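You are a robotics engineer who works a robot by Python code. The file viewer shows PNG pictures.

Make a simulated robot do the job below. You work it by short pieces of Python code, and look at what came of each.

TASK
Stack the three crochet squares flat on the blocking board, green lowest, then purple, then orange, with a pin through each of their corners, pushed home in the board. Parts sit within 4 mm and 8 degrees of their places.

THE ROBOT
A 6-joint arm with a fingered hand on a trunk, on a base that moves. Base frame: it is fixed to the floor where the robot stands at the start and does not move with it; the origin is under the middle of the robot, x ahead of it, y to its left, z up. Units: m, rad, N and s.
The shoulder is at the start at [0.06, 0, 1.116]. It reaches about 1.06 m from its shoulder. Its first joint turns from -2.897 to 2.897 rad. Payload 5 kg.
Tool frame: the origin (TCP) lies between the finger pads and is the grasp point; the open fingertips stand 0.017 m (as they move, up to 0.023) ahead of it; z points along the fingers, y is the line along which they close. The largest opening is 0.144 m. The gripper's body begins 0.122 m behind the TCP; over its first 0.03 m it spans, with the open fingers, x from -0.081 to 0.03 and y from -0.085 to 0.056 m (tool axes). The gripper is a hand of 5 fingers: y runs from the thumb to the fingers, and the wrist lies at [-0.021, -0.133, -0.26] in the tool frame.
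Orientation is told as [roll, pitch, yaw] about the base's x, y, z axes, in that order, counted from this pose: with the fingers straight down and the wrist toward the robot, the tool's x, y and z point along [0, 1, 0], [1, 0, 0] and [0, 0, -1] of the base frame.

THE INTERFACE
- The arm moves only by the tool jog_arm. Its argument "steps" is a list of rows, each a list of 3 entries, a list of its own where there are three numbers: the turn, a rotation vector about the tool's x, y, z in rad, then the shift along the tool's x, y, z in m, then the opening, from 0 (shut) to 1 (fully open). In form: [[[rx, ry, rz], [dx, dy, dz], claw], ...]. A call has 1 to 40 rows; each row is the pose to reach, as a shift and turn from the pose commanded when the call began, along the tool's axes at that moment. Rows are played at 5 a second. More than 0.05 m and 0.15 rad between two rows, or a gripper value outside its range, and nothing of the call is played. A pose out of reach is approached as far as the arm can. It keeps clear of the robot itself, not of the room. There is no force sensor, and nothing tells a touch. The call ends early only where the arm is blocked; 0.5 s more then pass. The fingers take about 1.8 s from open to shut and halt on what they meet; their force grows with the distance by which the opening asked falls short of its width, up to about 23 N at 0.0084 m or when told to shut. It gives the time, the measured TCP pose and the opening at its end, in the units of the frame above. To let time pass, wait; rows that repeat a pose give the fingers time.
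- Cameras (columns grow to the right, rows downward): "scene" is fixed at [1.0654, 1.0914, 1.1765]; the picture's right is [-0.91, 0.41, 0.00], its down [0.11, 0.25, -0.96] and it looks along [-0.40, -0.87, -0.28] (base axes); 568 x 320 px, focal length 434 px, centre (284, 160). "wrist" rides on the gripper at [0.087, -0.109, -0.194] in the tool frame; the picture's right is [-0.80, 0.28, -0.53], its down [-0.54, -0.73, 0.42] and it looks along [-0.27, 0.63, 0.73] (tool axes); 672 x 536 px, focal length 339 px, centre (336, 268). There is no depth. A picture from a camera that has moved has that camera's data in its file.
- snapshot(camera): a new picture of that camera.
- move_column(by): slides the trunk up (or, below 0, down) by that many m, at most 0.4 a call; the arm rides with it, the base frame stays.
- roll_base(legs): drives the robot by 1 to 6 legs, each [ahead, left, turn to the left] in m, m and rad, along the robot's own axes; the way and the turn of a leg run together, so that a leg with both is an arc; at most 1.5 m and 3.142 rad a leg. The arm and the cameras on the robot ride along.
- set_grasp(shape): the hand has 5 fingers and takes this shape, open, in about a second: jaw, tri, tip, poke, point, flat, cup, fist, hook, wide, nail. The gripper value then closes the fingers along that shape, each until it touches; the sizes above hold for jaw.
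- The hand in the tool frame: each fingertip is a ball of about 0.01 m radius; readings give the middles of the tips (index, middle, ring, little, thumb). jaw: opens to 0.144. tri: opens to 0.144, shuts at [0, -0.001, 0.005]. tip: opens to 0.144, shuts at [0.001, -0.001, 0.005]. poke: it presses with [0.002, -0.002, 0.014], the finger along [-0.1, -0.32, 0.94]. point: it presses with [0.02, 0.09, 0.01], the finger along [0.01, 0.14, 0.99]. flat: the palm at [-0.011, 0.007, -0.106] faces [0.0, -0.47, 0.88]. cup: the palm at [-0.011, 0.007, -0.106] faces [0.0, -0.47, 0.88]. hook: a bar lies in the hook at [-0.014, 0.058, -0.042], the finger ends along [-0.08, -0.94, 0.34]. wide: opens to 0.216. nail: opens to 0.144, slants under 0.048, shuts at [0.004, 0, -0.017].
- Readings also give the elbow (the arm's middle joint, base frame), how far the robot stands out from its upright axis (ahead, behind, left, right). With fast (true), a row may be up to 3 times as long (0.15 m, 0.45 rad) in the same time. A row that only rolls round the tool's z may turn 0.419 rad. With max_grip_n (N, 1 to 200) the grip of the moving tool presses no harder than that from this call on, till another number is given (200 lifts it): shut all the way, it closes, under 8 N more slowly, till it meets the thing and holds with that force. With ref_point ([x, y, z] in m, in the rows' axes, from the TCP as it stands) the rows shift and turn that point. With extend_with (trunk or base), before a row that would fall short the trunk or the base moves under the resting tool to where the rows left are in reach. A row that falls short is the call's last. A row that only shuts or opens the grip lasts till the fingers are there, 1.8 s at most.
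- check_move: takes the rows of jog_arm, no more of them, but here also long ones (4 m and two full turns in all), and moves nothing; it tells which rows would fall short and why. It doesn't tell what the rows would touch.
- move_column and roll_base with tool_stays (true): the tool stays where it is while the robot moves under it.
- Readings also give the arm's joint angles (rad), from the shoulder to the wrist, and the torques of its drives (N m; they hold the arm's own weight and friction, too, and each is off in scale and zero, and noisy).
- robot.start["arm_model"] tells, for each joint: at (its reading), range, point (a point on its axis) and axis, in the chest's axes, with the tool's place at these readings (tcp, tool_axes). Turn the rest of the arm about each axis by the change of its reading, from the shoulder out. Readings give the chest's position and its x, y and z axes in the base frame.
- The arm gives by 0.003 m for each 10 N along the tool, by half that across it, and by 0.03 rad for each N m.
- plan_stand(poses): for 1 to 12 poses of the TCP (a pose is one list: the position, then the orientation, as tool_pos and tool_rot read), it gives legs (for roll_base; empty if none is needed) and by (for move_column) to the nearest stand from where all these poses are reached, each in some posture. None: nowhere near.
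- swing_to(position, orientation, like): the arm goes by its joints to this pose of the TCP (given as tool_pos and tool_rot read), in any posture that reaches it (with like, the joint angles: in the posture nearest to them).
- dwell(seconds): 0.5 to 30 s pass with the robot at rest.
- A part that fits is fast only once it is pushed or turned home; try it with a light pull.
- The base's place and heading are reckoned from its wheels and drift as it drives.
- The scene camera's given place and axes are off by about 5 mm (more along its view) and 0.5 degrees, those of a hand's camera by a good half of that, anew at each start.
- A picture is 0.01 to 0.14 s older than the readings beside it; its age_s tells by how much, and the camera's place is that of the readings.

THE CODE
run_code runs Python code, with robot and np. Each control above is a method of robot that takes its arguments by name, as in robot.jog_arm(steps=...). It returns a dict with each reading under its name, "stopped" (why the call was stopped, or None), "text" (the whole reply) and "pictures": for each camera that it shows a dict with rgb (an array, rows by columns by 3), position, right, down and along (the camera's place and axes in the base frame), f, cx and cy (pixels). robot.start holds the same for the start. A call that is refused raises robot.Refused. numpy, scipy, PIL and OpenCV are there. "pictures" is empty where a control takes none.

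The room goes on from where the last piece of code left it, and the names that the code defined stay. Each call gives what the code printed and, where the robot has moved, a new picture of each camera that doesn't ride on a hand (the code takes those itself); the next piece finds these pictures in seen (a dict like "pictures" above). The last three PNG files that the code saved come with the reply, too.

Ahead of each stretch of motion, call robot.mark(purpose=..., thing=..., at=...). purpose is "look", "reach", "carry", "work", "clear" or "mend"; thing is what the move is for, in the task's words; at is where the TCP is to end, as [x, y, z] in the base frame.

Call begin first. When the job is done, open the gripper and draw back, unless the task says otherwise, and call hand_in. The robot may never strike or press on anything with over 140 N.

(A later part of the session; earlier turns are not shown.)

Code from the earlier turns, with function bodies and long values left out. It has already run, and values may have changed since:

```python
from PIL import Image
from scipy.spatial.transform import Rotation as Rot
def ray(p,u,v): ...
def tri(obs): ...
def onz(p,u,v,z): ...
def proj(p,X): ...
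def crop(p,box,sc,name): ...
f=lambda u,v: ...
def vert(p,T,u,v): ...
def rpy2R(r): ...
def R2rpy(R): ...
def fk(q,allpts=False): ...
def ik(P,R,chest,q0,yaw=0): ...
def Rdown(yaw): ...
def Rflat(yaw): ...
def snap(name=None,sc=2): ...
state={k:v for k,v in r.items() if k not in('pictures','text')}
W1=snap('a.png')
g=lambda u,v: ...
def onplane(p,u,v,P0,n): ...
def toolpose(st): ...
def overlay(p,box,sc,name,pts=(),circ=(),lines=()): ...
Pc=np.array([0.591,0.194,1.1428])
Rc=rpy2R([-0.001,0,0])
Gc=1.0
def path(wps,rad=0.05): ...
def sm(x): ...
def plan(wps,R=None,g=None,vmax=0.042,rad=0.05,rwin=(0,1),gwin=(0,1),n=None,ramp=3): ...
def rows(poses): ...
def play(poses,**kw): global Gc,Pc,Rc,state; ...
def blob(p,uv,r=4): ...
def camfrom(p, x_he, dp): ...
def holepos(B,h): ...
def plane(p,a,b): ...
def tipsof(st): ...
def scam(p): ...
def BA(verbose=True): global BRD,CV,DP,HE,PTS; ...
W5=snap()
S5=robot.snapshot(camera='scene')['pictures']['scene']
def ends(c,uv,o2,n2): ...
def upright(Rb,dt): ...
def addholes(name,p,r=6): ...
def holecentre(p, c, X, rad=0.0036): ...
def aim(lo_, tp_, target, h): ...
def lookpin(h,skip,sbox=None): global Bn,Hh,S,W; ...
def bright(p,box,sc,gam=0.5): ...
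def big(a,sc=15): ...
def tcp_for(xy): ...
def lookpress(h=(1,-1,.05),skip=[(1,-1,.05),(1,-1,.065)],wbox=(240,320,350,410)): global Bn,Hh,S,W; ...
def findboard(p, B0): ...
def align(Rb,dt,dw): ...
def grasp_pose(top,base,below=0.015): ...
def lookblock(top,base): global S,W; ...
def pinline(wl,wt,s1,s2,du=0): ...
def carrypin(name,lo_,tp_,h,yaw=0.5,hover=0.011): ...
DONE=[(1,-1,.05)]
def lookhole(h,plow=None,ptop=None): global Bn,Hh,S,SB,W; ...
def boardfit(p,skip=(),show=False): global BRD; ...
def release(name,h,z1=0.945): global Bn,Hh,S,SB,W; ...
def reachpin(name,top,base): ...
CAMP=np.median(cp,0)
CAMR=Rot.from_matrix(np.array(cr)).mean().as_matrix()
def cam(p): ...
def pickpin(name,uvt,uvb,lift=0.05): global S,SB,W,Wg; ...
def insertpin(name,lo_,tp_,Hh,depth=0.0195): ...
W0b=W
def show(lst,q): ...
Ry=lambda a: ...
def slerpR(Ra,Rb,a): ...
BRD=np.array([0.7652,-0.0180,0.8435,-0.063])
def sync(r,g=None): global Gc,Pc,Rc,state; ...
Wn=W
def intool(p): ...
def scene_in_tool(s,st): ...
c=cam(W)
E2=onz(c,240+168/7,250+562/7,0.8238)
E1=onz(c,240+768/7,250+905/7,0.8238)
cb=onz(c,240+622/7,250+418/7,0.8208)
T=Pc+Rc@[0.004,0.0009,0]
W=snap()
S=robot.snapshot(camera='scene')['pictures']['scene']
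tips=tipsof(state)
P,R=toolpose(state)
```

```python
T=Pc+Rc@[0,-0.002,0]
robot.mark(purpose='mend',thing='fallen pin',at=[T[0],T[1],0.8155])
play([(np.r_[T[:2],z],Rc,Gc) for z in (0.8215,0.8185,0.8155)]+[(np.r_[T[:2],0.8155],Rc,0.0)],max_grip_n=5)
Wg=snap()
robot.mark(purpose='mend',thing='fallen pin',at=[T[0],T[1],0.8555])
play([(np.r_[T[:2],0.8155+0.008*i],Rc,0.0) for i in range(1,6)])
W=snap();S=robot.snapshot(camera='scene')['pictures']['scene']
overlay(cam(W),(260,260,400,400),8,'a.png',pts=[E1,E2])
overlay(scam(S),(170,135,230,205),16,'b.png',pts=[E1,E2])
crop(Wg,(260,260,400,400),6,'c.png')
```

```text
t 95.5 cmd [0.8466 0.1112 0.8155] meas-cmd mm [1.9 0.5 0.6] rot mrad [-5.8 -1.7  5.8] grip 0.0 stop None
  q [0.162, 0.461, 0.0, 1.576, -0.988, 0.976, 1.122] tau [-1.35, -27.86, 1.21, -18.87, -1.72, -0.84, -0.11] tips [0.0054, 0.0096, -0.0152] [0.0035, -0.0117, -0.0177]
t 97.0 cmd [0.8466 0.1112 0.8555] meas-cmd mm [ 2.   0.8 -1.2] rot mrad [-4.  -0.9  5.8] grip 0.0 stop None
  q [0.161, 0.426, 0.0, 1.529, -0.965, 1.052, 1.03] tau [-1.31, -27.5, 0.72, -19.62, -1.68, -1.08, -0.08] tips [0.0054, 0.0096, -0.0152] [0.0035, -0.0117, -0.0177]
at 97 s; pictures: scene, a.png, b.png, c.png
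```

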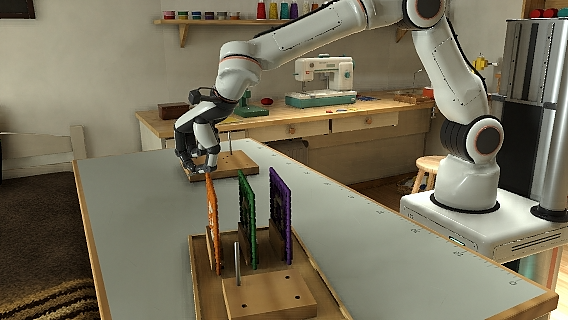

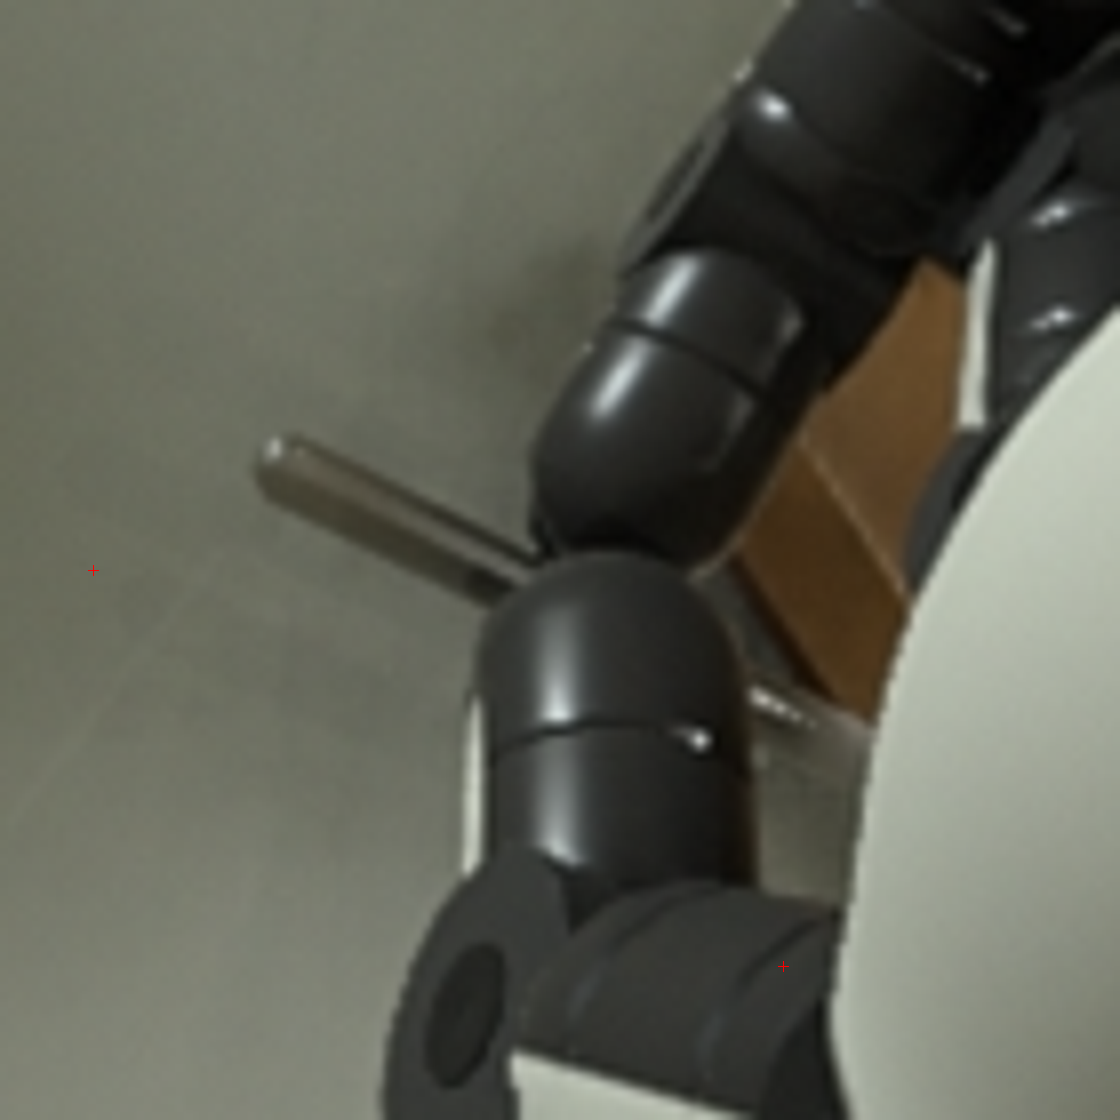

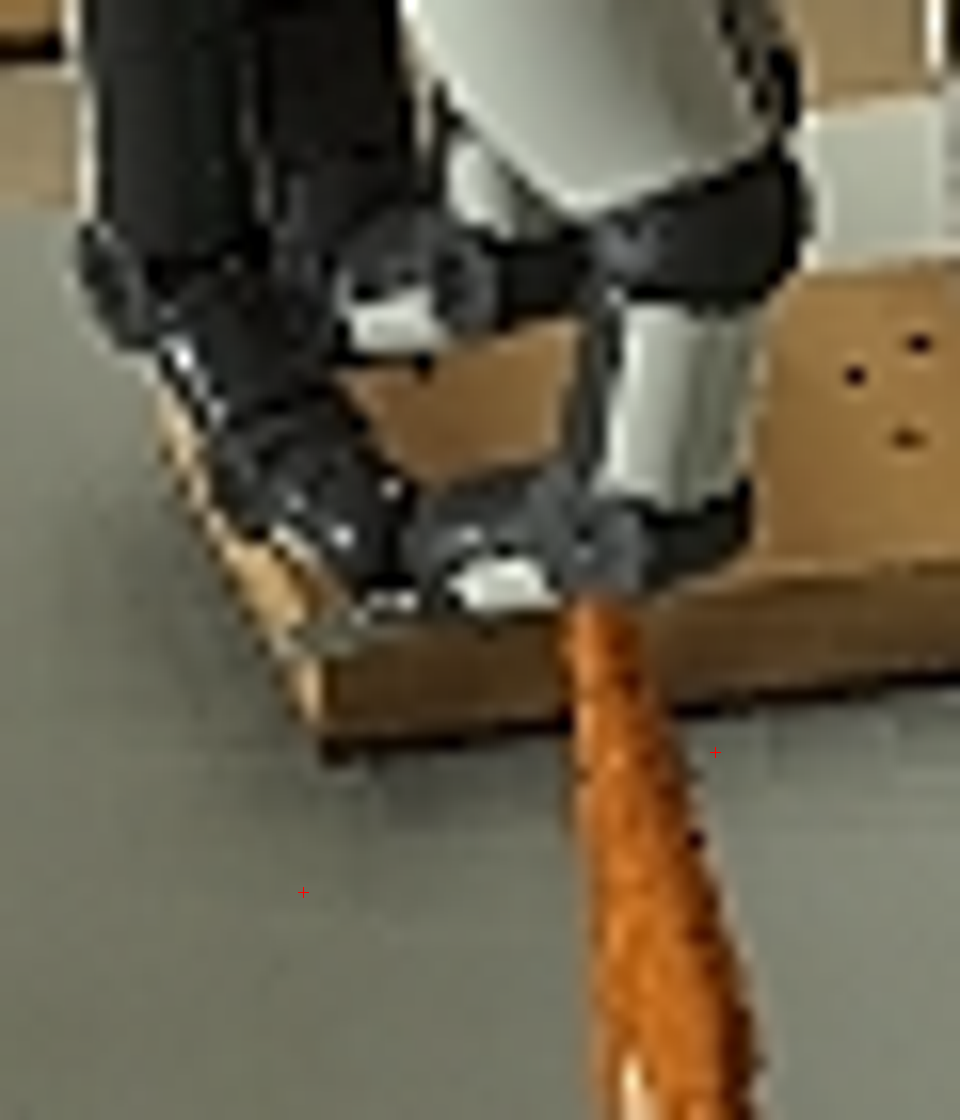

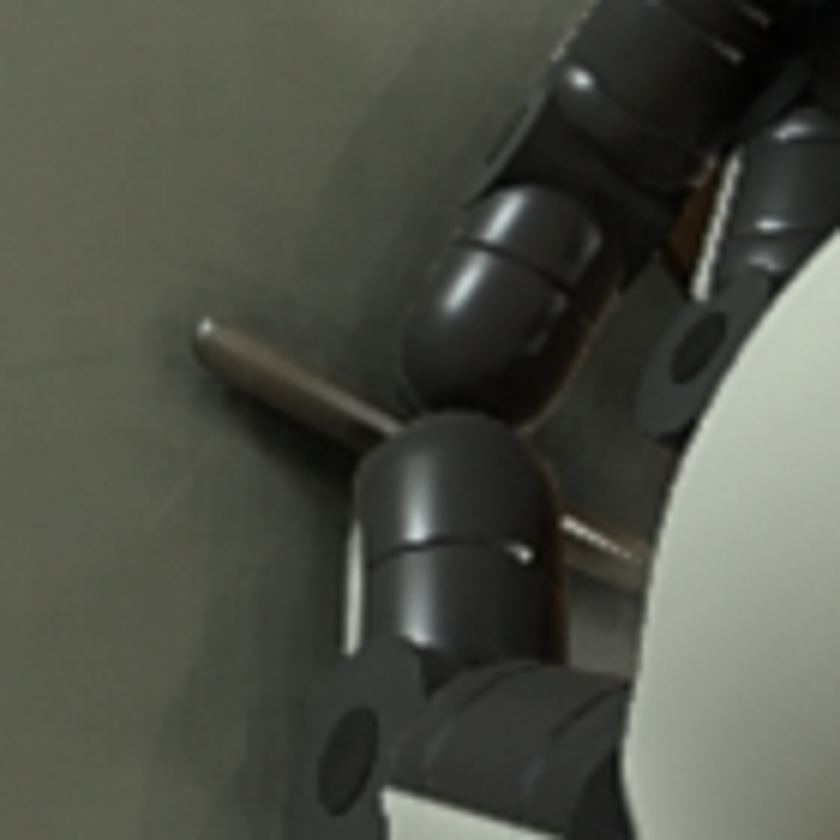

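```python
ct=intool(W)
for zt in (-0.007,):
    print([onplane(ct,260+u/8,260+v/8,np.array([0,0,zt]),np.array([0,0,1.])) for u,v in ((285,470),(500,575),(800,735))])
def bpt(x,y,z=0): return BRD[:3]+Rot.from_euler('z',BRD[3]).apply([x,y,z])
RS=Rdown(-1.60)
T=bpt(-0.089+0.023,0.04);T[2]=0.8392
ps_=plan([[Pc[0]-0.01,Pc[1]-0.005,0.875],[T[0]+0.01,T[1]+0.005,0.875],np.r_[T[:2],0.855],np.r_[T[:2],0.845]],R=RS,vmax=0.025,rad=0.02,rwin=(0,.8))
print(len(ps_),robot.check_move(steps=rows(ps_))['text'][:25])
robot.mark(purpose='mend',thing='fallen pin',at=T.tolist())
play(ps_)
W=snap('c.png');S=robot.snapshot(camera='scene')['pictures']['scene']
Bn,_=boardfit(W,skip=DONE)
overlay(cam(W),(260,260,400,400),8,'a.png',lines=[[bpt(-.089,.089),bpt(-.089,-.089)]])
overlay(scam(S),(215,125,285,185),16,'b.png')
```

```text
[array([ 0.0314, -0.0038, -0.007 ]), array([ 0.0108, -0.0018, -0.007 ]), array([-0.0206, -0.    , -0.007 ])]
11 every row is in reach
fin
t 99.4 cmd [0.7018 0.0261 0.845 ] meas-cmd mm [-0.3  1.2 -0.1] rot mrad [-1.9  4.1  4. ] grip 0.0 stop None
  q [0.309, 0.25, 0.0, 1.799, -1.079, 1.211, 1.332] tau [-1.69, -23.32, 1.28, -18.75, -1.95, -0.54, -0.08] tips [0.0054, 0.0096, -0.0152] [0.0035, -0.0117, -0.0177]
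boardfit n 13 r 0.00309 rms px 0.09 [ 0.7643 -0.0179  0.8429 -0.0625]
at 99 s; pictures: scene, c.png, a.png, b.png
```

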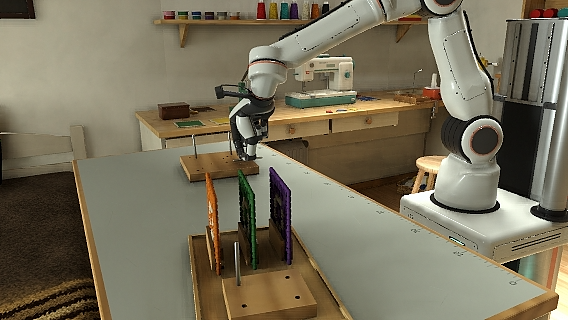

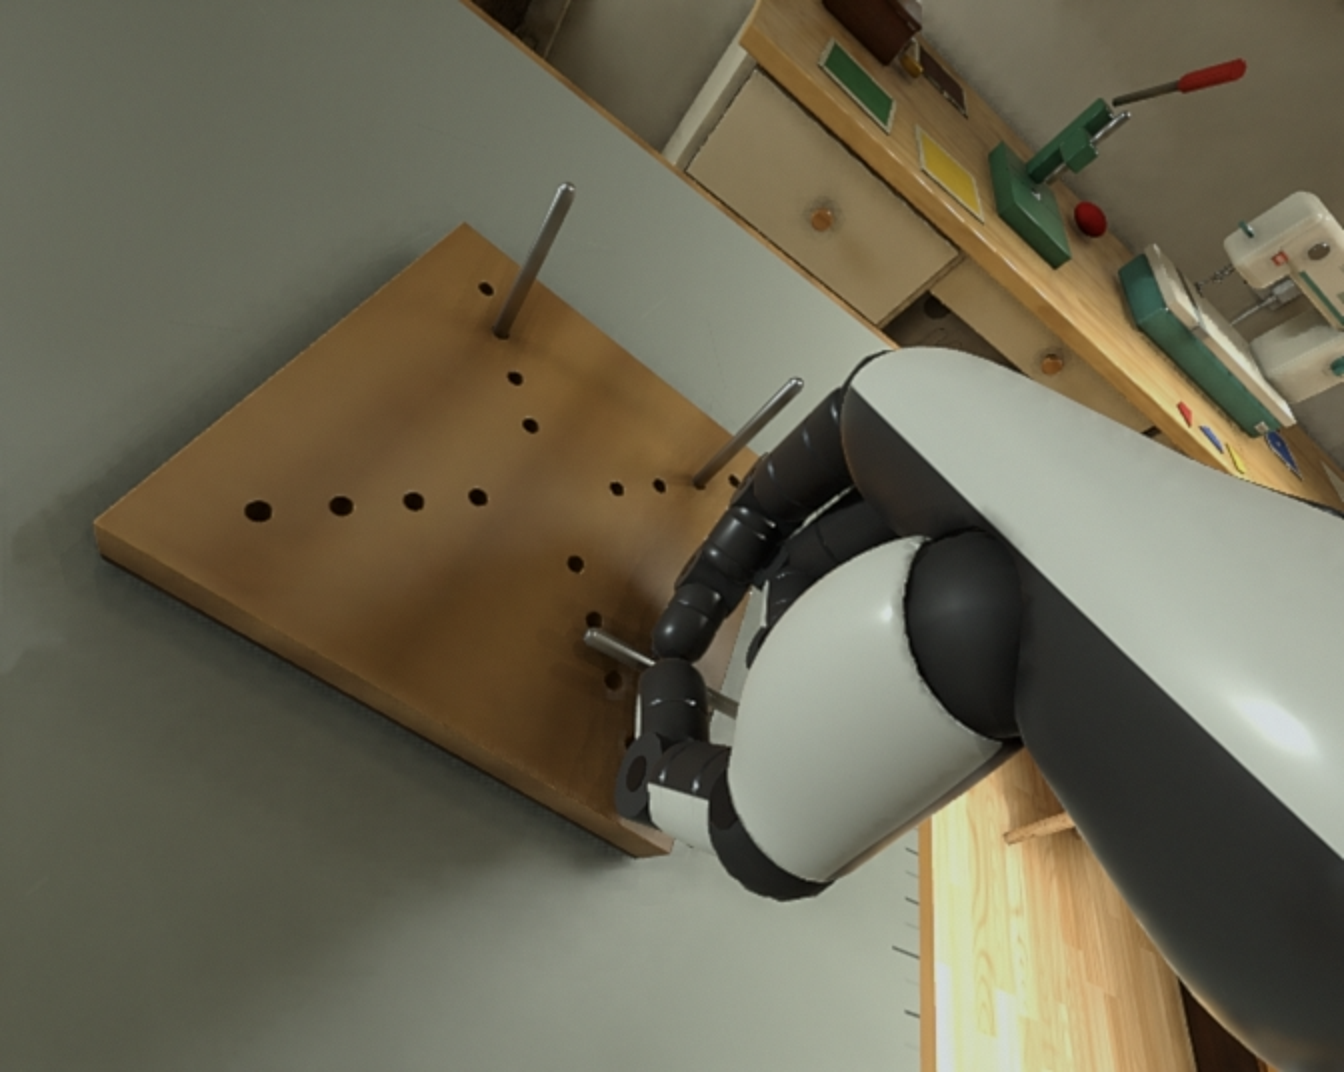

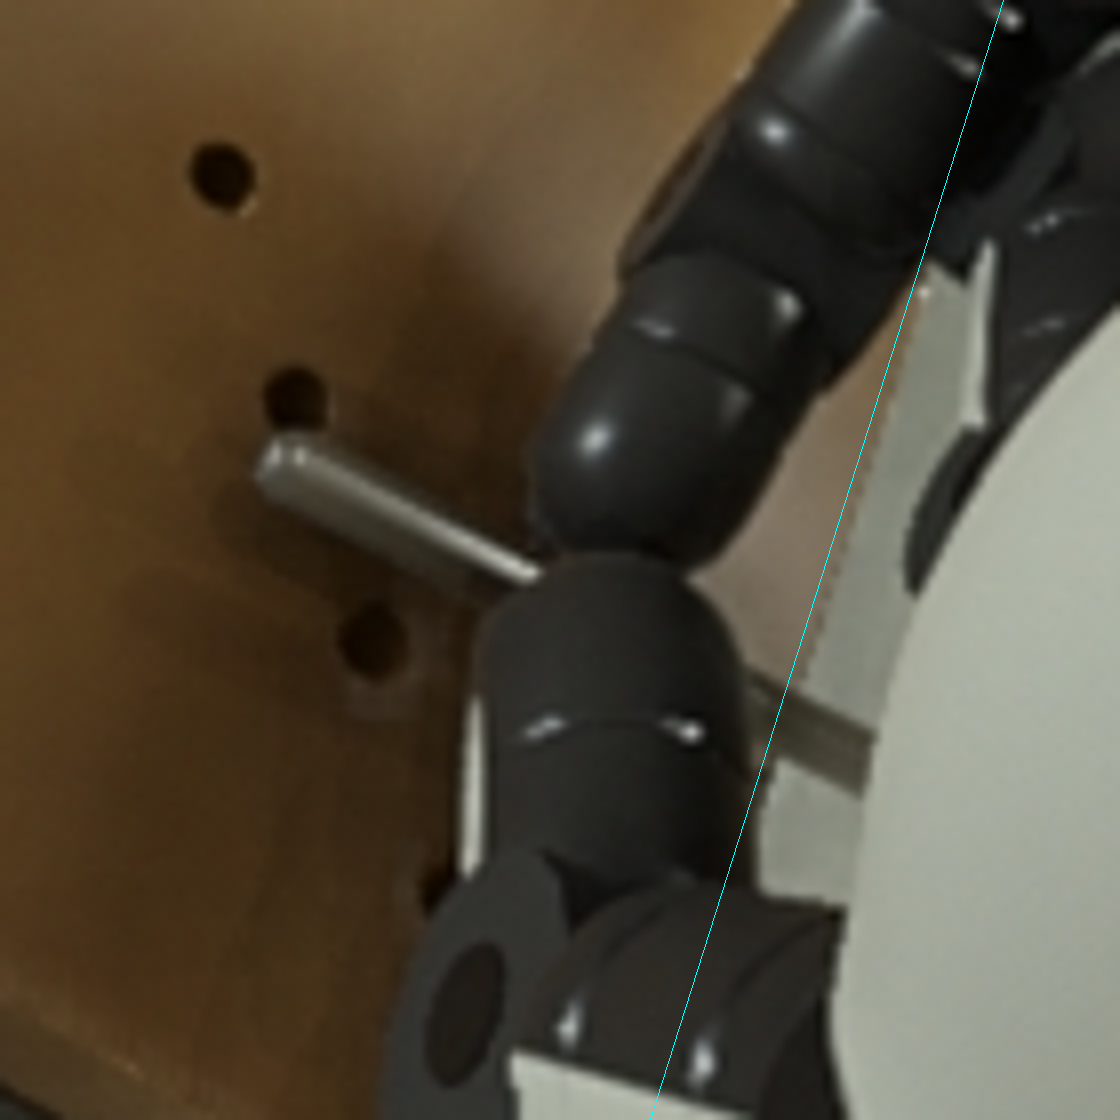

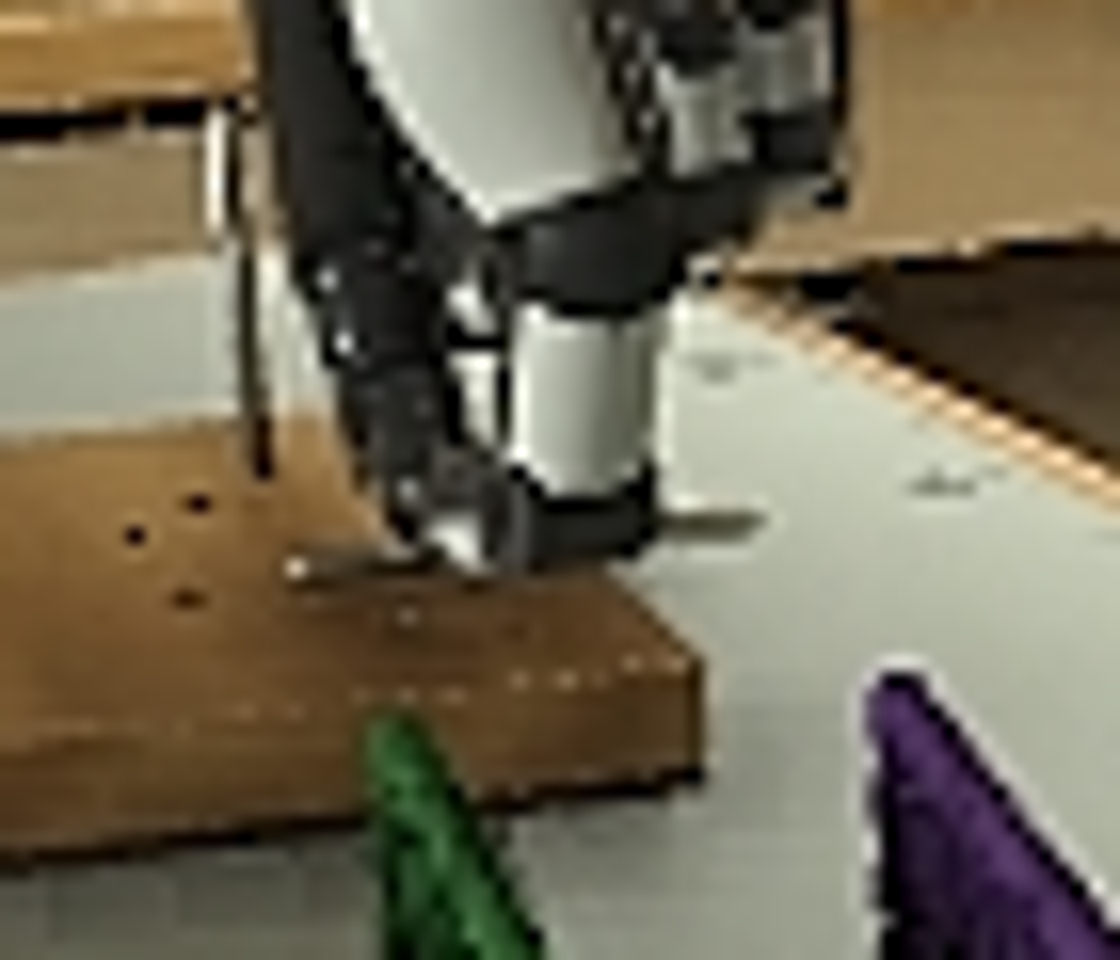

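```python
T=Pc.copy()
robot.mark(purpose='mend',thing='fallen pin',at=[T[0],T[1],0.839])
play([(np.r_[T[:2],z],Rc,g_) for z,g_ in ((0.842,0),(0.8395,0),(0.8388,0),(0.8388,0.03),(0.8388,0.06),(0.8388,0.10),(0.8395,0.12),(0.846,0.13),(0.858,0.14),(0.868,0.15))])
W=snap();S=robot.snapshot(camera='scene')['pictures']['scene']
Bn,_=boardfit(W,skip=DONE)
overlay(cam(W),(260,280,400,400),8,'a.png',lines=[[bpt(-.089,.089),bpt(-.089,-.089)]])
overlay(scam(S),(215,125,285,185),16,'b.png')
ch=np.array(state['chest position'])
for th in (34,37,40):
    Rr=Rdown(-1.53)@Ry(np.radians(th));print(th)
    show([('',[0.66,0.025,0.88],slerpR(Rc,Rr,a)) for a in (.5,.75)]+[('hov',np.array([0.66,0.025,0.85])-Rr[:,2]*0.04,Rr),('grasp',[0.66,0.025,0.85],Rr)],state['joint angles'])
```

```text
t 102.7 cmd [0.7018 0.0261 0.868 ] meas-cmd mm [1.8 0.9 1.2] rot mrad [-3.9  4.1  4. ] grip 0.0207 stop None
  q [0.307, 0.23, 0.0, 1.765, -1.075, 1.262, 1.274] tau [-1.65, -22.58, 0.91, -18.43, -2.04, -0.7, -0.15] tips [0.004, 0.0203, -0.0161] [0.0031, -0.0222, -0.0173]
boardfit n 14 r 0.00312 rms px 0.05 [ 0.7646 -0.0179  0.8438 -0.063 ]
34
 [ 0.41 -0.07  0.    2.13 -0.99  0.82  1.55] 0.0
 [ 0.46 -0.14  0.    2.25 -1.01  0.6   1.74] 0.0
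hov [ 0.55 -0.25  0.    2.4  -1.08  0.36  1.96] 0.0
grasp [ 0.51 -0.13  0.    2.39 -1.4   0.34  2.32] 0.0
37
 [ 0.42 -0.08  0.    2.15 -0.99  0.78  1.59] 0.0
 [ 0.47 -0.15  0.    2.28 -1.03  0.54  1.81] 0.0
hov [ 0.57 -0.26  0.    2.44 -1.2   0.28  2.13] 0.0
grasp [ 0.53 -0.14  0.    2.42 -1.61  0.29  2.58] 0.0
40
 [ 0.42 -0.09  0.    2.17 -0.99  0.75  1.62] 0.0
 [ 0.48 -0.17  0.    2.3  -1.06  0.49  1.88] 0.0
hov [ 0.59 -0.27  0.    2.48 -1.43  0.21  2.42] 0.0
grasp [ 0.54 -0.15  0.    2.46 -1.9   0.26  2.9 ] 0.0
at 103 s; pictures: scene, a.png, b.png
```

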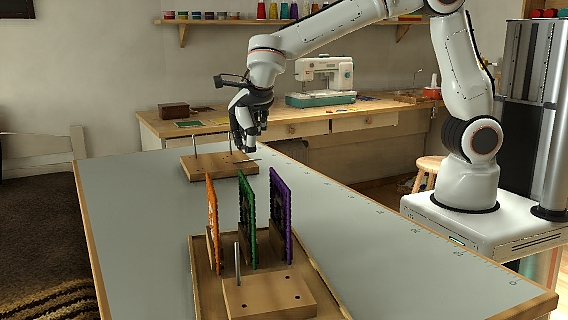

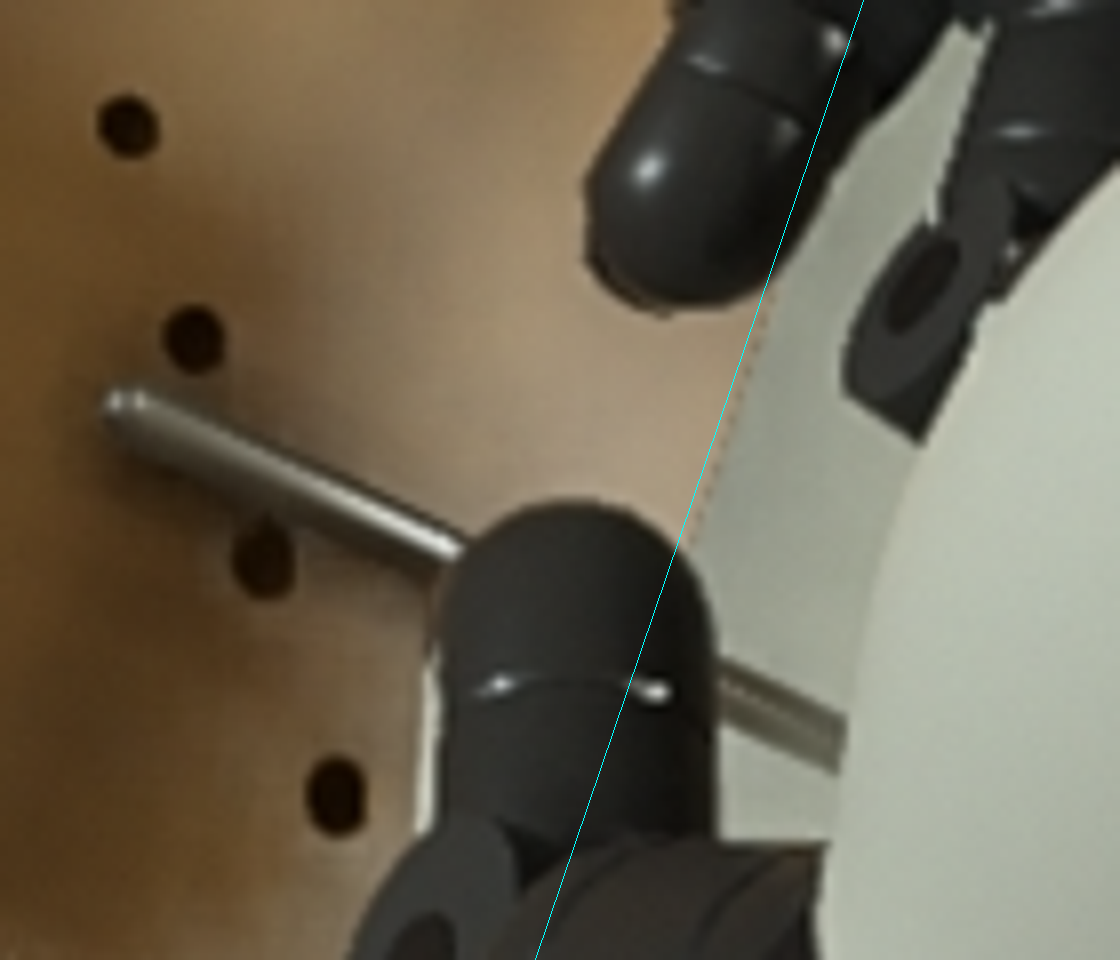

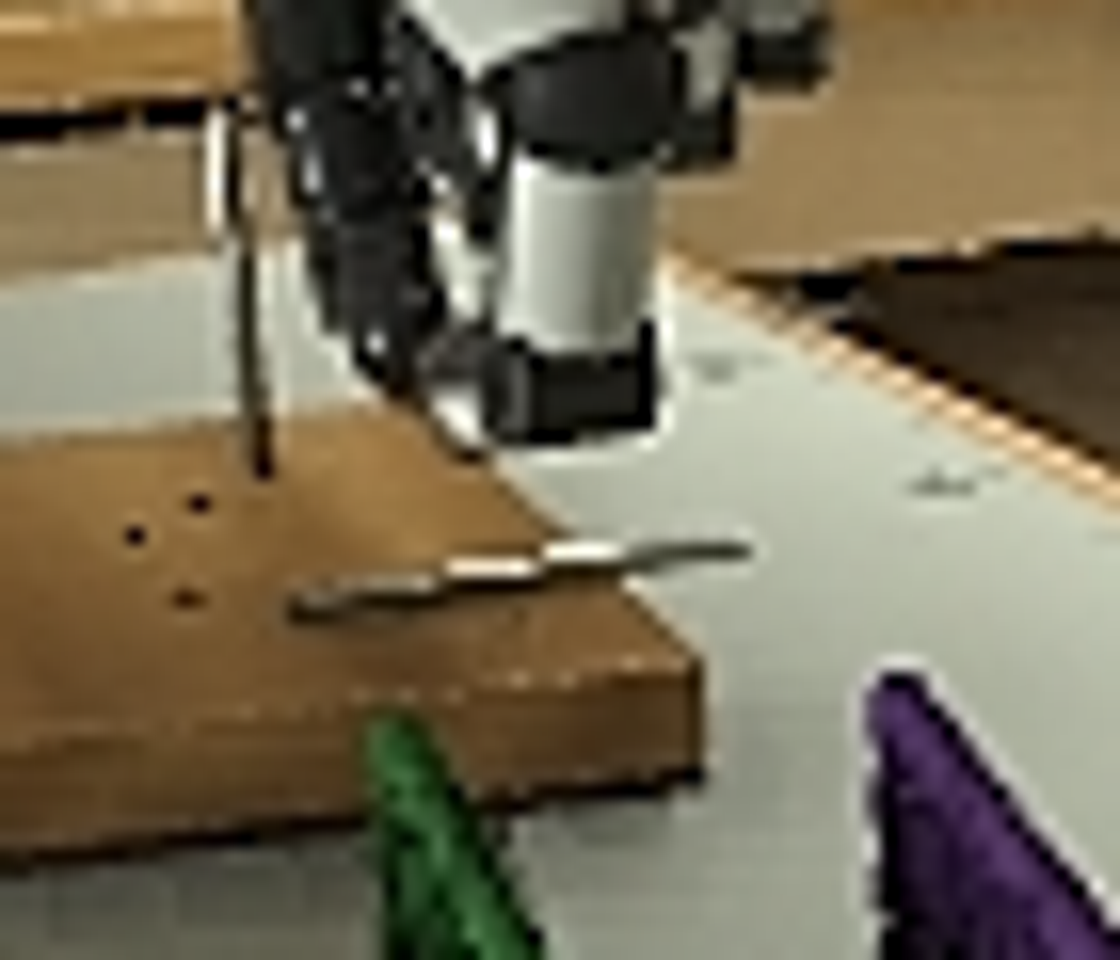

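```python
c=cam(W);zc=Bn[2]+0.003
Pa=onz(c,260+128/8,280+413/8,zc);Pb=onz(c,260+835/8,280+742/8,zc);pp=(Pa-Pb)/np.linalg.norm(Pa-Pb);Pe=Pa-pp*0.0805
print(Pa,Pe,pp,proj(scam(S),Pe),(215+740/16,125+550/16))
al=np.radians(55);PT=np.array([np.sin(al),-0.13,np.cos(al)]);PT/=np.linalg.norm(PT)
def frame(a,b):
    a=a/np.linalg.norm(a);b=b-a*(a@b);b/=np.linalg.norm(b);return np.array([a,b,np.cross(a,b)]).T
def regrasp_R(pp): return frame(pp,np.cross(pp,[0,0,1.]))@frame(PT,np.array([0,1.,0])).T
Rr=regrasp_R(pp);print(Rr,R2rpy(Rr))
GP2=np.array([0.001,-0.0005,0.005])
Tg=Pe+pp*0.011-Rr@GP2;Th=Tg-Rr[:,2]*0.035+[0,0,0.005]
ps_=plan([Th],R=Rr,vmax=0.02)
print(Tg,Th,len(ps_),robot.check_move(steps=rows(ps_+[(Tg,Rr,Gc)]))['text'][:25])
robot.mark(purpose='mend',thing='fallen pin',at=Tg.tolist())
play(ps_)
r=robot.set_grasp(shape='tip');sync(r,1.0)
W=snap('a.png')
```

```text
[0.7358 0.0302 0.8468] [0.6555 0.0245 0.8468] [0.9975 0.0706 0.    ] [260.9874 159.1582] (261.25, 159.375)
[[ 0.8177 -0.0586  0.5726]
 [-0.048  -0.9983 -0.0336]
 [ 0.5736  0.     -0.8192]] [ 0.6109  0.     -1.6294]
[0.6627 0.025  0.8503] [0.6427 0.0262 0.884 ] 9 every row is in reach
fin
t 105.6 cmd [0.6427 0.0262 0.884 ] meas-cmd mm [ 2.  -0.5  0.5] rot mrad [-0.  -0.1  4.4] grip 0.0207 stop None
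  q [0.478, -0.23, 0.0, 2.388, -1.236, 0.48, 2.157] tau [-1.7, -11.41, 0.52, -19.52, -1.2, -0.8, -0.29] tips [0.004, 0.0203, -0.0161] [0.0031, -0.0222, -0.0173]
clock: 106.5
tool_pos: [0.6446, 0.0257, 0.8846]
tool_rot: [0.611, 0.0, -1.625]
grip_width: 0.1329
shape: tip
fingertips: [[0.0001, 0.0781, 0.0051], [-0.012, -0.0058, -0.067], [-0.0363, -0.0101, -0.0782], [-0.0517, -0.0125, -0.0878], [0.0011, -0.0804, 0.0028]]
joint angles: [0.478, -0.23, 0.0, 2.388, -1.236, 0.48, 2.159]
joint torques: [-1.8, -11.66, 0.52, -19.68, -1.32, -0.69, -0.22]
elbow: [0.1597, 0.3363, 1.2825]
trunk travel left (down, up): [-0.335, 0.255]
robot x, y, heading: [0.1418, 0.3146, 0.002]
stands out: [0.528, 0.319, 0.319, 0.382]
chest position: [0.1393, 0.3143, 0.9267]
chest axes: [[1.0, 0.0023, -0.0003], [-0.0023, 1.0, 0.0], [0.0003, 0.0, 1.0]]
at 107 s; pictures: scene, a.png
```

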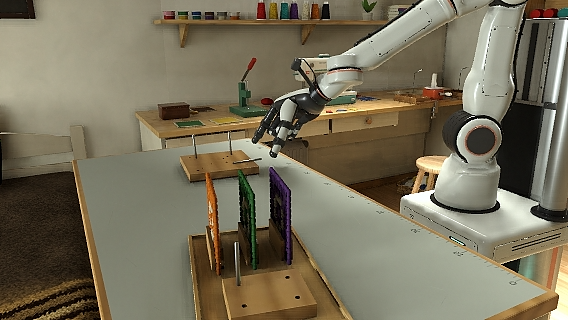

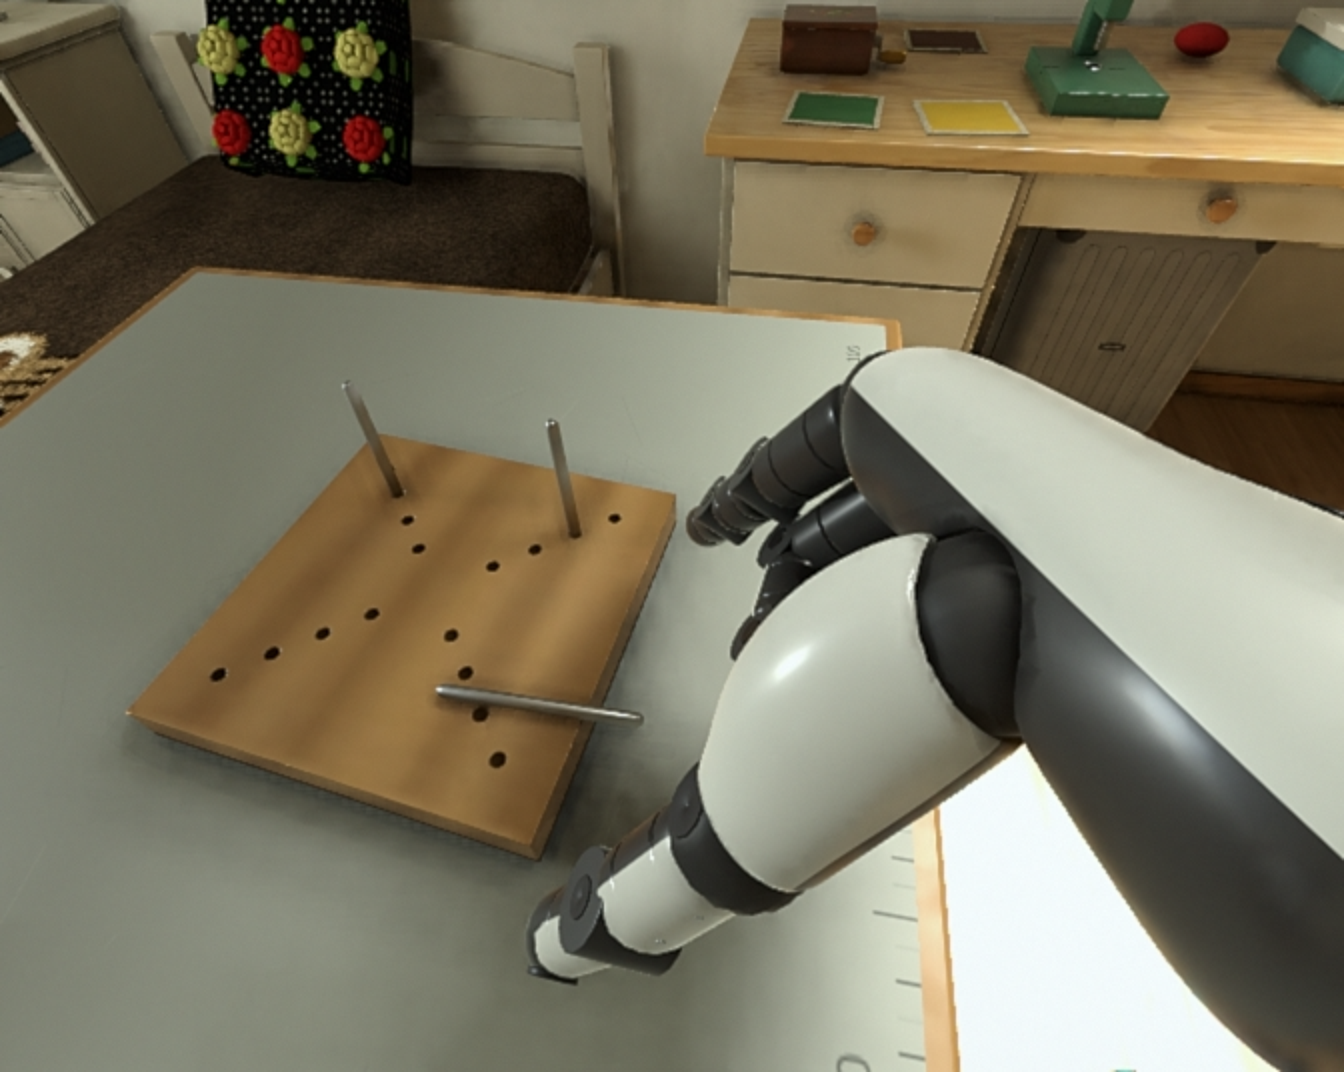

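```python
Bn,_=boardfit(W,skip=DONE+[(-1,1,.05),(-1,1,.035)])
c=cam(W);zc=Bn[2]+0.003
Pa=onz(c,442.5/2,691/2,zc);Pe=onz(c,637/2,718/2,zc);pp=(Pa-Pe)/np.linalg.norm(Pa-Pe);print(Pa,Pe,pp,np.linalg.norm(Pa-Pe))
Rr=regrasp_R(pp);Tg=Pe+pp*0.008-Rr@GP2
T=Tg-[0.001,0,0]
robot.mark(purpose='mend',thing='fallen pin',at=T.tolist())
ps_=[(Pc+(T-Pc)*a,slerpR(Rc,Rr,min(1,a*2)),g_) for a,g_ in ((.02,.85),(.06,.7),(.12,.55),(.2,.42),(.3,.3),(.42,.2),(.56,.16),(.7,.16),(.84,.16),(.95,.16),(1,.16))]
play(ps_)
W=snap();S=robot.snapshot(camera='scene')['pictures']['scene']
Bn,_=boardfit(W,skip=DONE+[(-1,1,.05),(-1,1,.035),(-1,1,.065)])
tips=tipsof(state)
overlay(cam(W),(220,290,370,390),8,'a.png',circ=[(tips[i],0.01) for i in (0,4)],pts=[Pa,Pe])
overlay(scam(S),(225,135,285,180),18,'b.png',pts=[Pa,Pe])
```

```text
boardfit n 12 r 0.00312 rms px 0.09 [ 0.7649 -0.0185  0.8437 -0.0639]
[0.7364 0.0297 0.8467] [0.6562 0.0237 0.8467] [0.9972 0.0744 0.    ] 0.08039017544038912
t 110.2 cmd [0.6595 0.024  0.8502] meas-cmd mm [ 1.5 -0.1  1.5] rot mrad [-0.  -0.1  0.6] grip 0.0229 stop None
  q [0.459, -0.126, 0.0, 2.384, -1.454, 0.456, 2.421] tau [-1.77, -11.71, 0.38, -18.98, -1.14, 0.04, -0.2] tips [-0.0003, 0.0208, 0.0057] [0.0001, -0.0228, 0.0044]
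boardfit n 11 r 0.0031 rms px 0.06 [ 0.7642 -0.0185  0.8442 -0.0641]
at 110 s; pictures: scene, a.png, b.png
```

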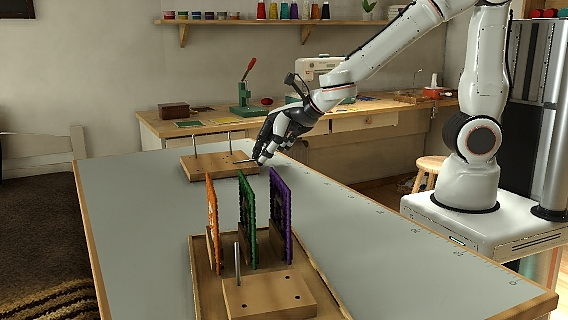

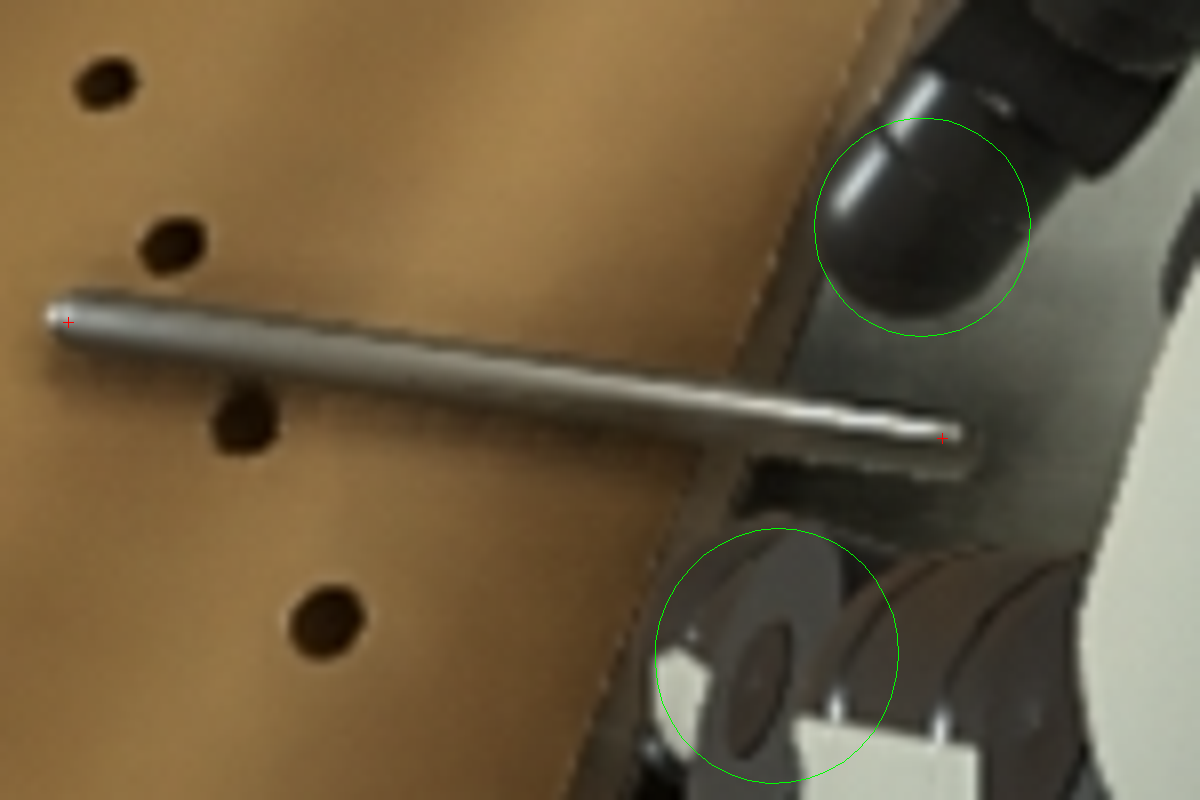

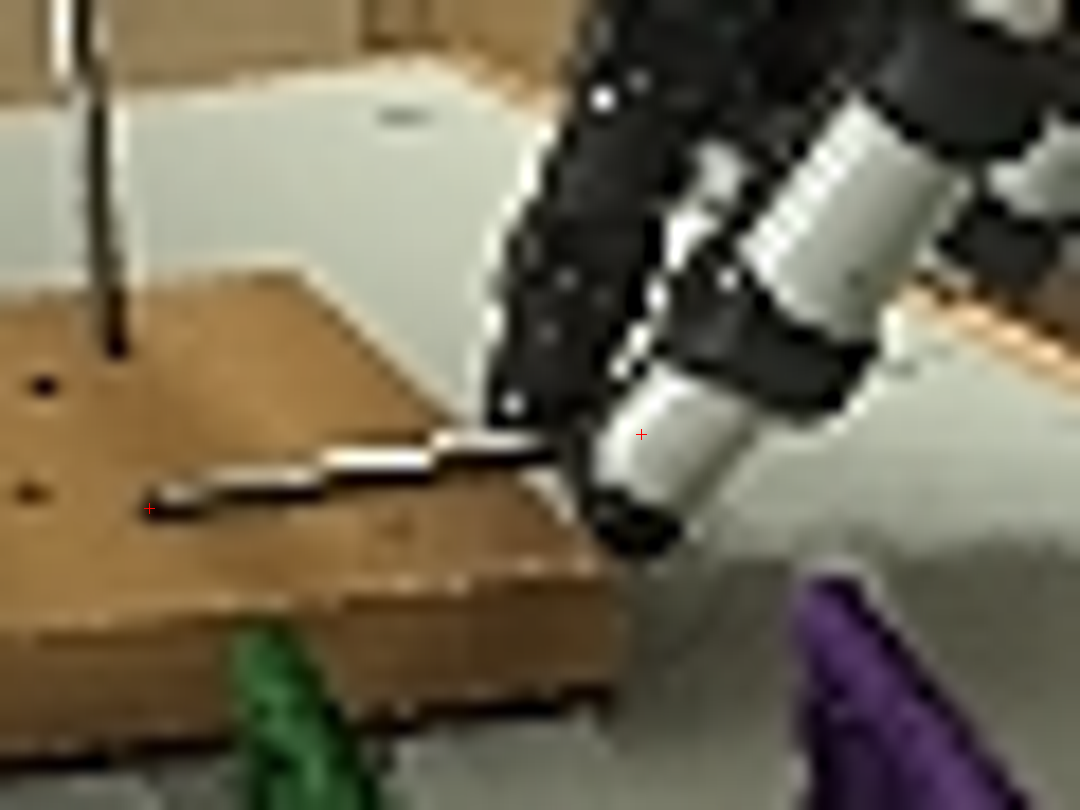

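```python
c=cam(W);zc=Bn[2]+0.003;P,R=toolpose(state)
Pa=onz(c,220+76/8,290+318/8,zc);Pe=onz(c,220+950/8,290+447/8,zc);pp=(Pa-Pe)/np.linalg.norm(Pa-Pe)
e=Pe+pp*0.009-(P+R@GP2);print(Pa,Pe,'err',e)
T=Pc+e
robot.mark(purpose='mend',thing='fallen pin',at=T.tolist())
play([(T,Rc,0.11),(T,Rc,0.0)],max_grip_n=5)
Wg=snap()
sep=np.linalg.norm(np.array(state['fingertips'][0])-state['fingertips'][4]);print('tip separation',sep)
if sep>0.0215:
    robot.mark(purpose='mend',thing='fallen pin',at=(T+[0,0,0.012]).tolist())
    play([(T+[0,0,z],Rc,0.0) for z in (0.003,0.008,0.012)])
W=snap();S=robot.snapshot(camera='scene')['pictures']['scene']
overlay(cam(W),(220,290,370,390),8,'a.png',pts=[Pa,Pe])
overlay(scam(S),(225,135,285,180),18,'b.png',pts=[Pa,Pe])
crop(Wg,(220,290,370,390),8,'c.png')
```

```text
[0.7356 0.0294 0.8472] [0.6553 0.0246 0.8472] err [-0.0005  0.001  -0.001 ]
t 111.8 cmd [0.659  0.0249 0.8493] meas-cmd mm [ 1.3 -0.7  0.7] rot mrad [-0.  -0.1  0.6] grip 0.0 stop None
  q [0.459, -0.126, 0.0, 2.386, -1.461, 0.456, 2.428] tau [-1.78, -12.58, 0.88, -18.37, -1.05, -0.05, -0.29] tips [0.0031, 0.0053, 0.0053] [-0.0001, -0.0166, 0.0044]
tip separation 0.022150846484954023
t 113.0 cmd [0.659  0.0249 0.8613] meas-cmd mm [2.4 0.8 1. ] rot mrad [-0.  -0.1  2.6] grip 0.0 stop None
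  q [0.457, -0.147, 0.0, 2.375, -1.389, 0.468, 2.346] tau [-1.82, -12.79, 0.69, -19.33, -1.09, -0.13, -0.29] tips [0.0026, 0.0046, 0.0054] [-0.0001, -0.0166, 0.0044]
at 113 s; pictures: scene, a.png, b.png, c.png
```

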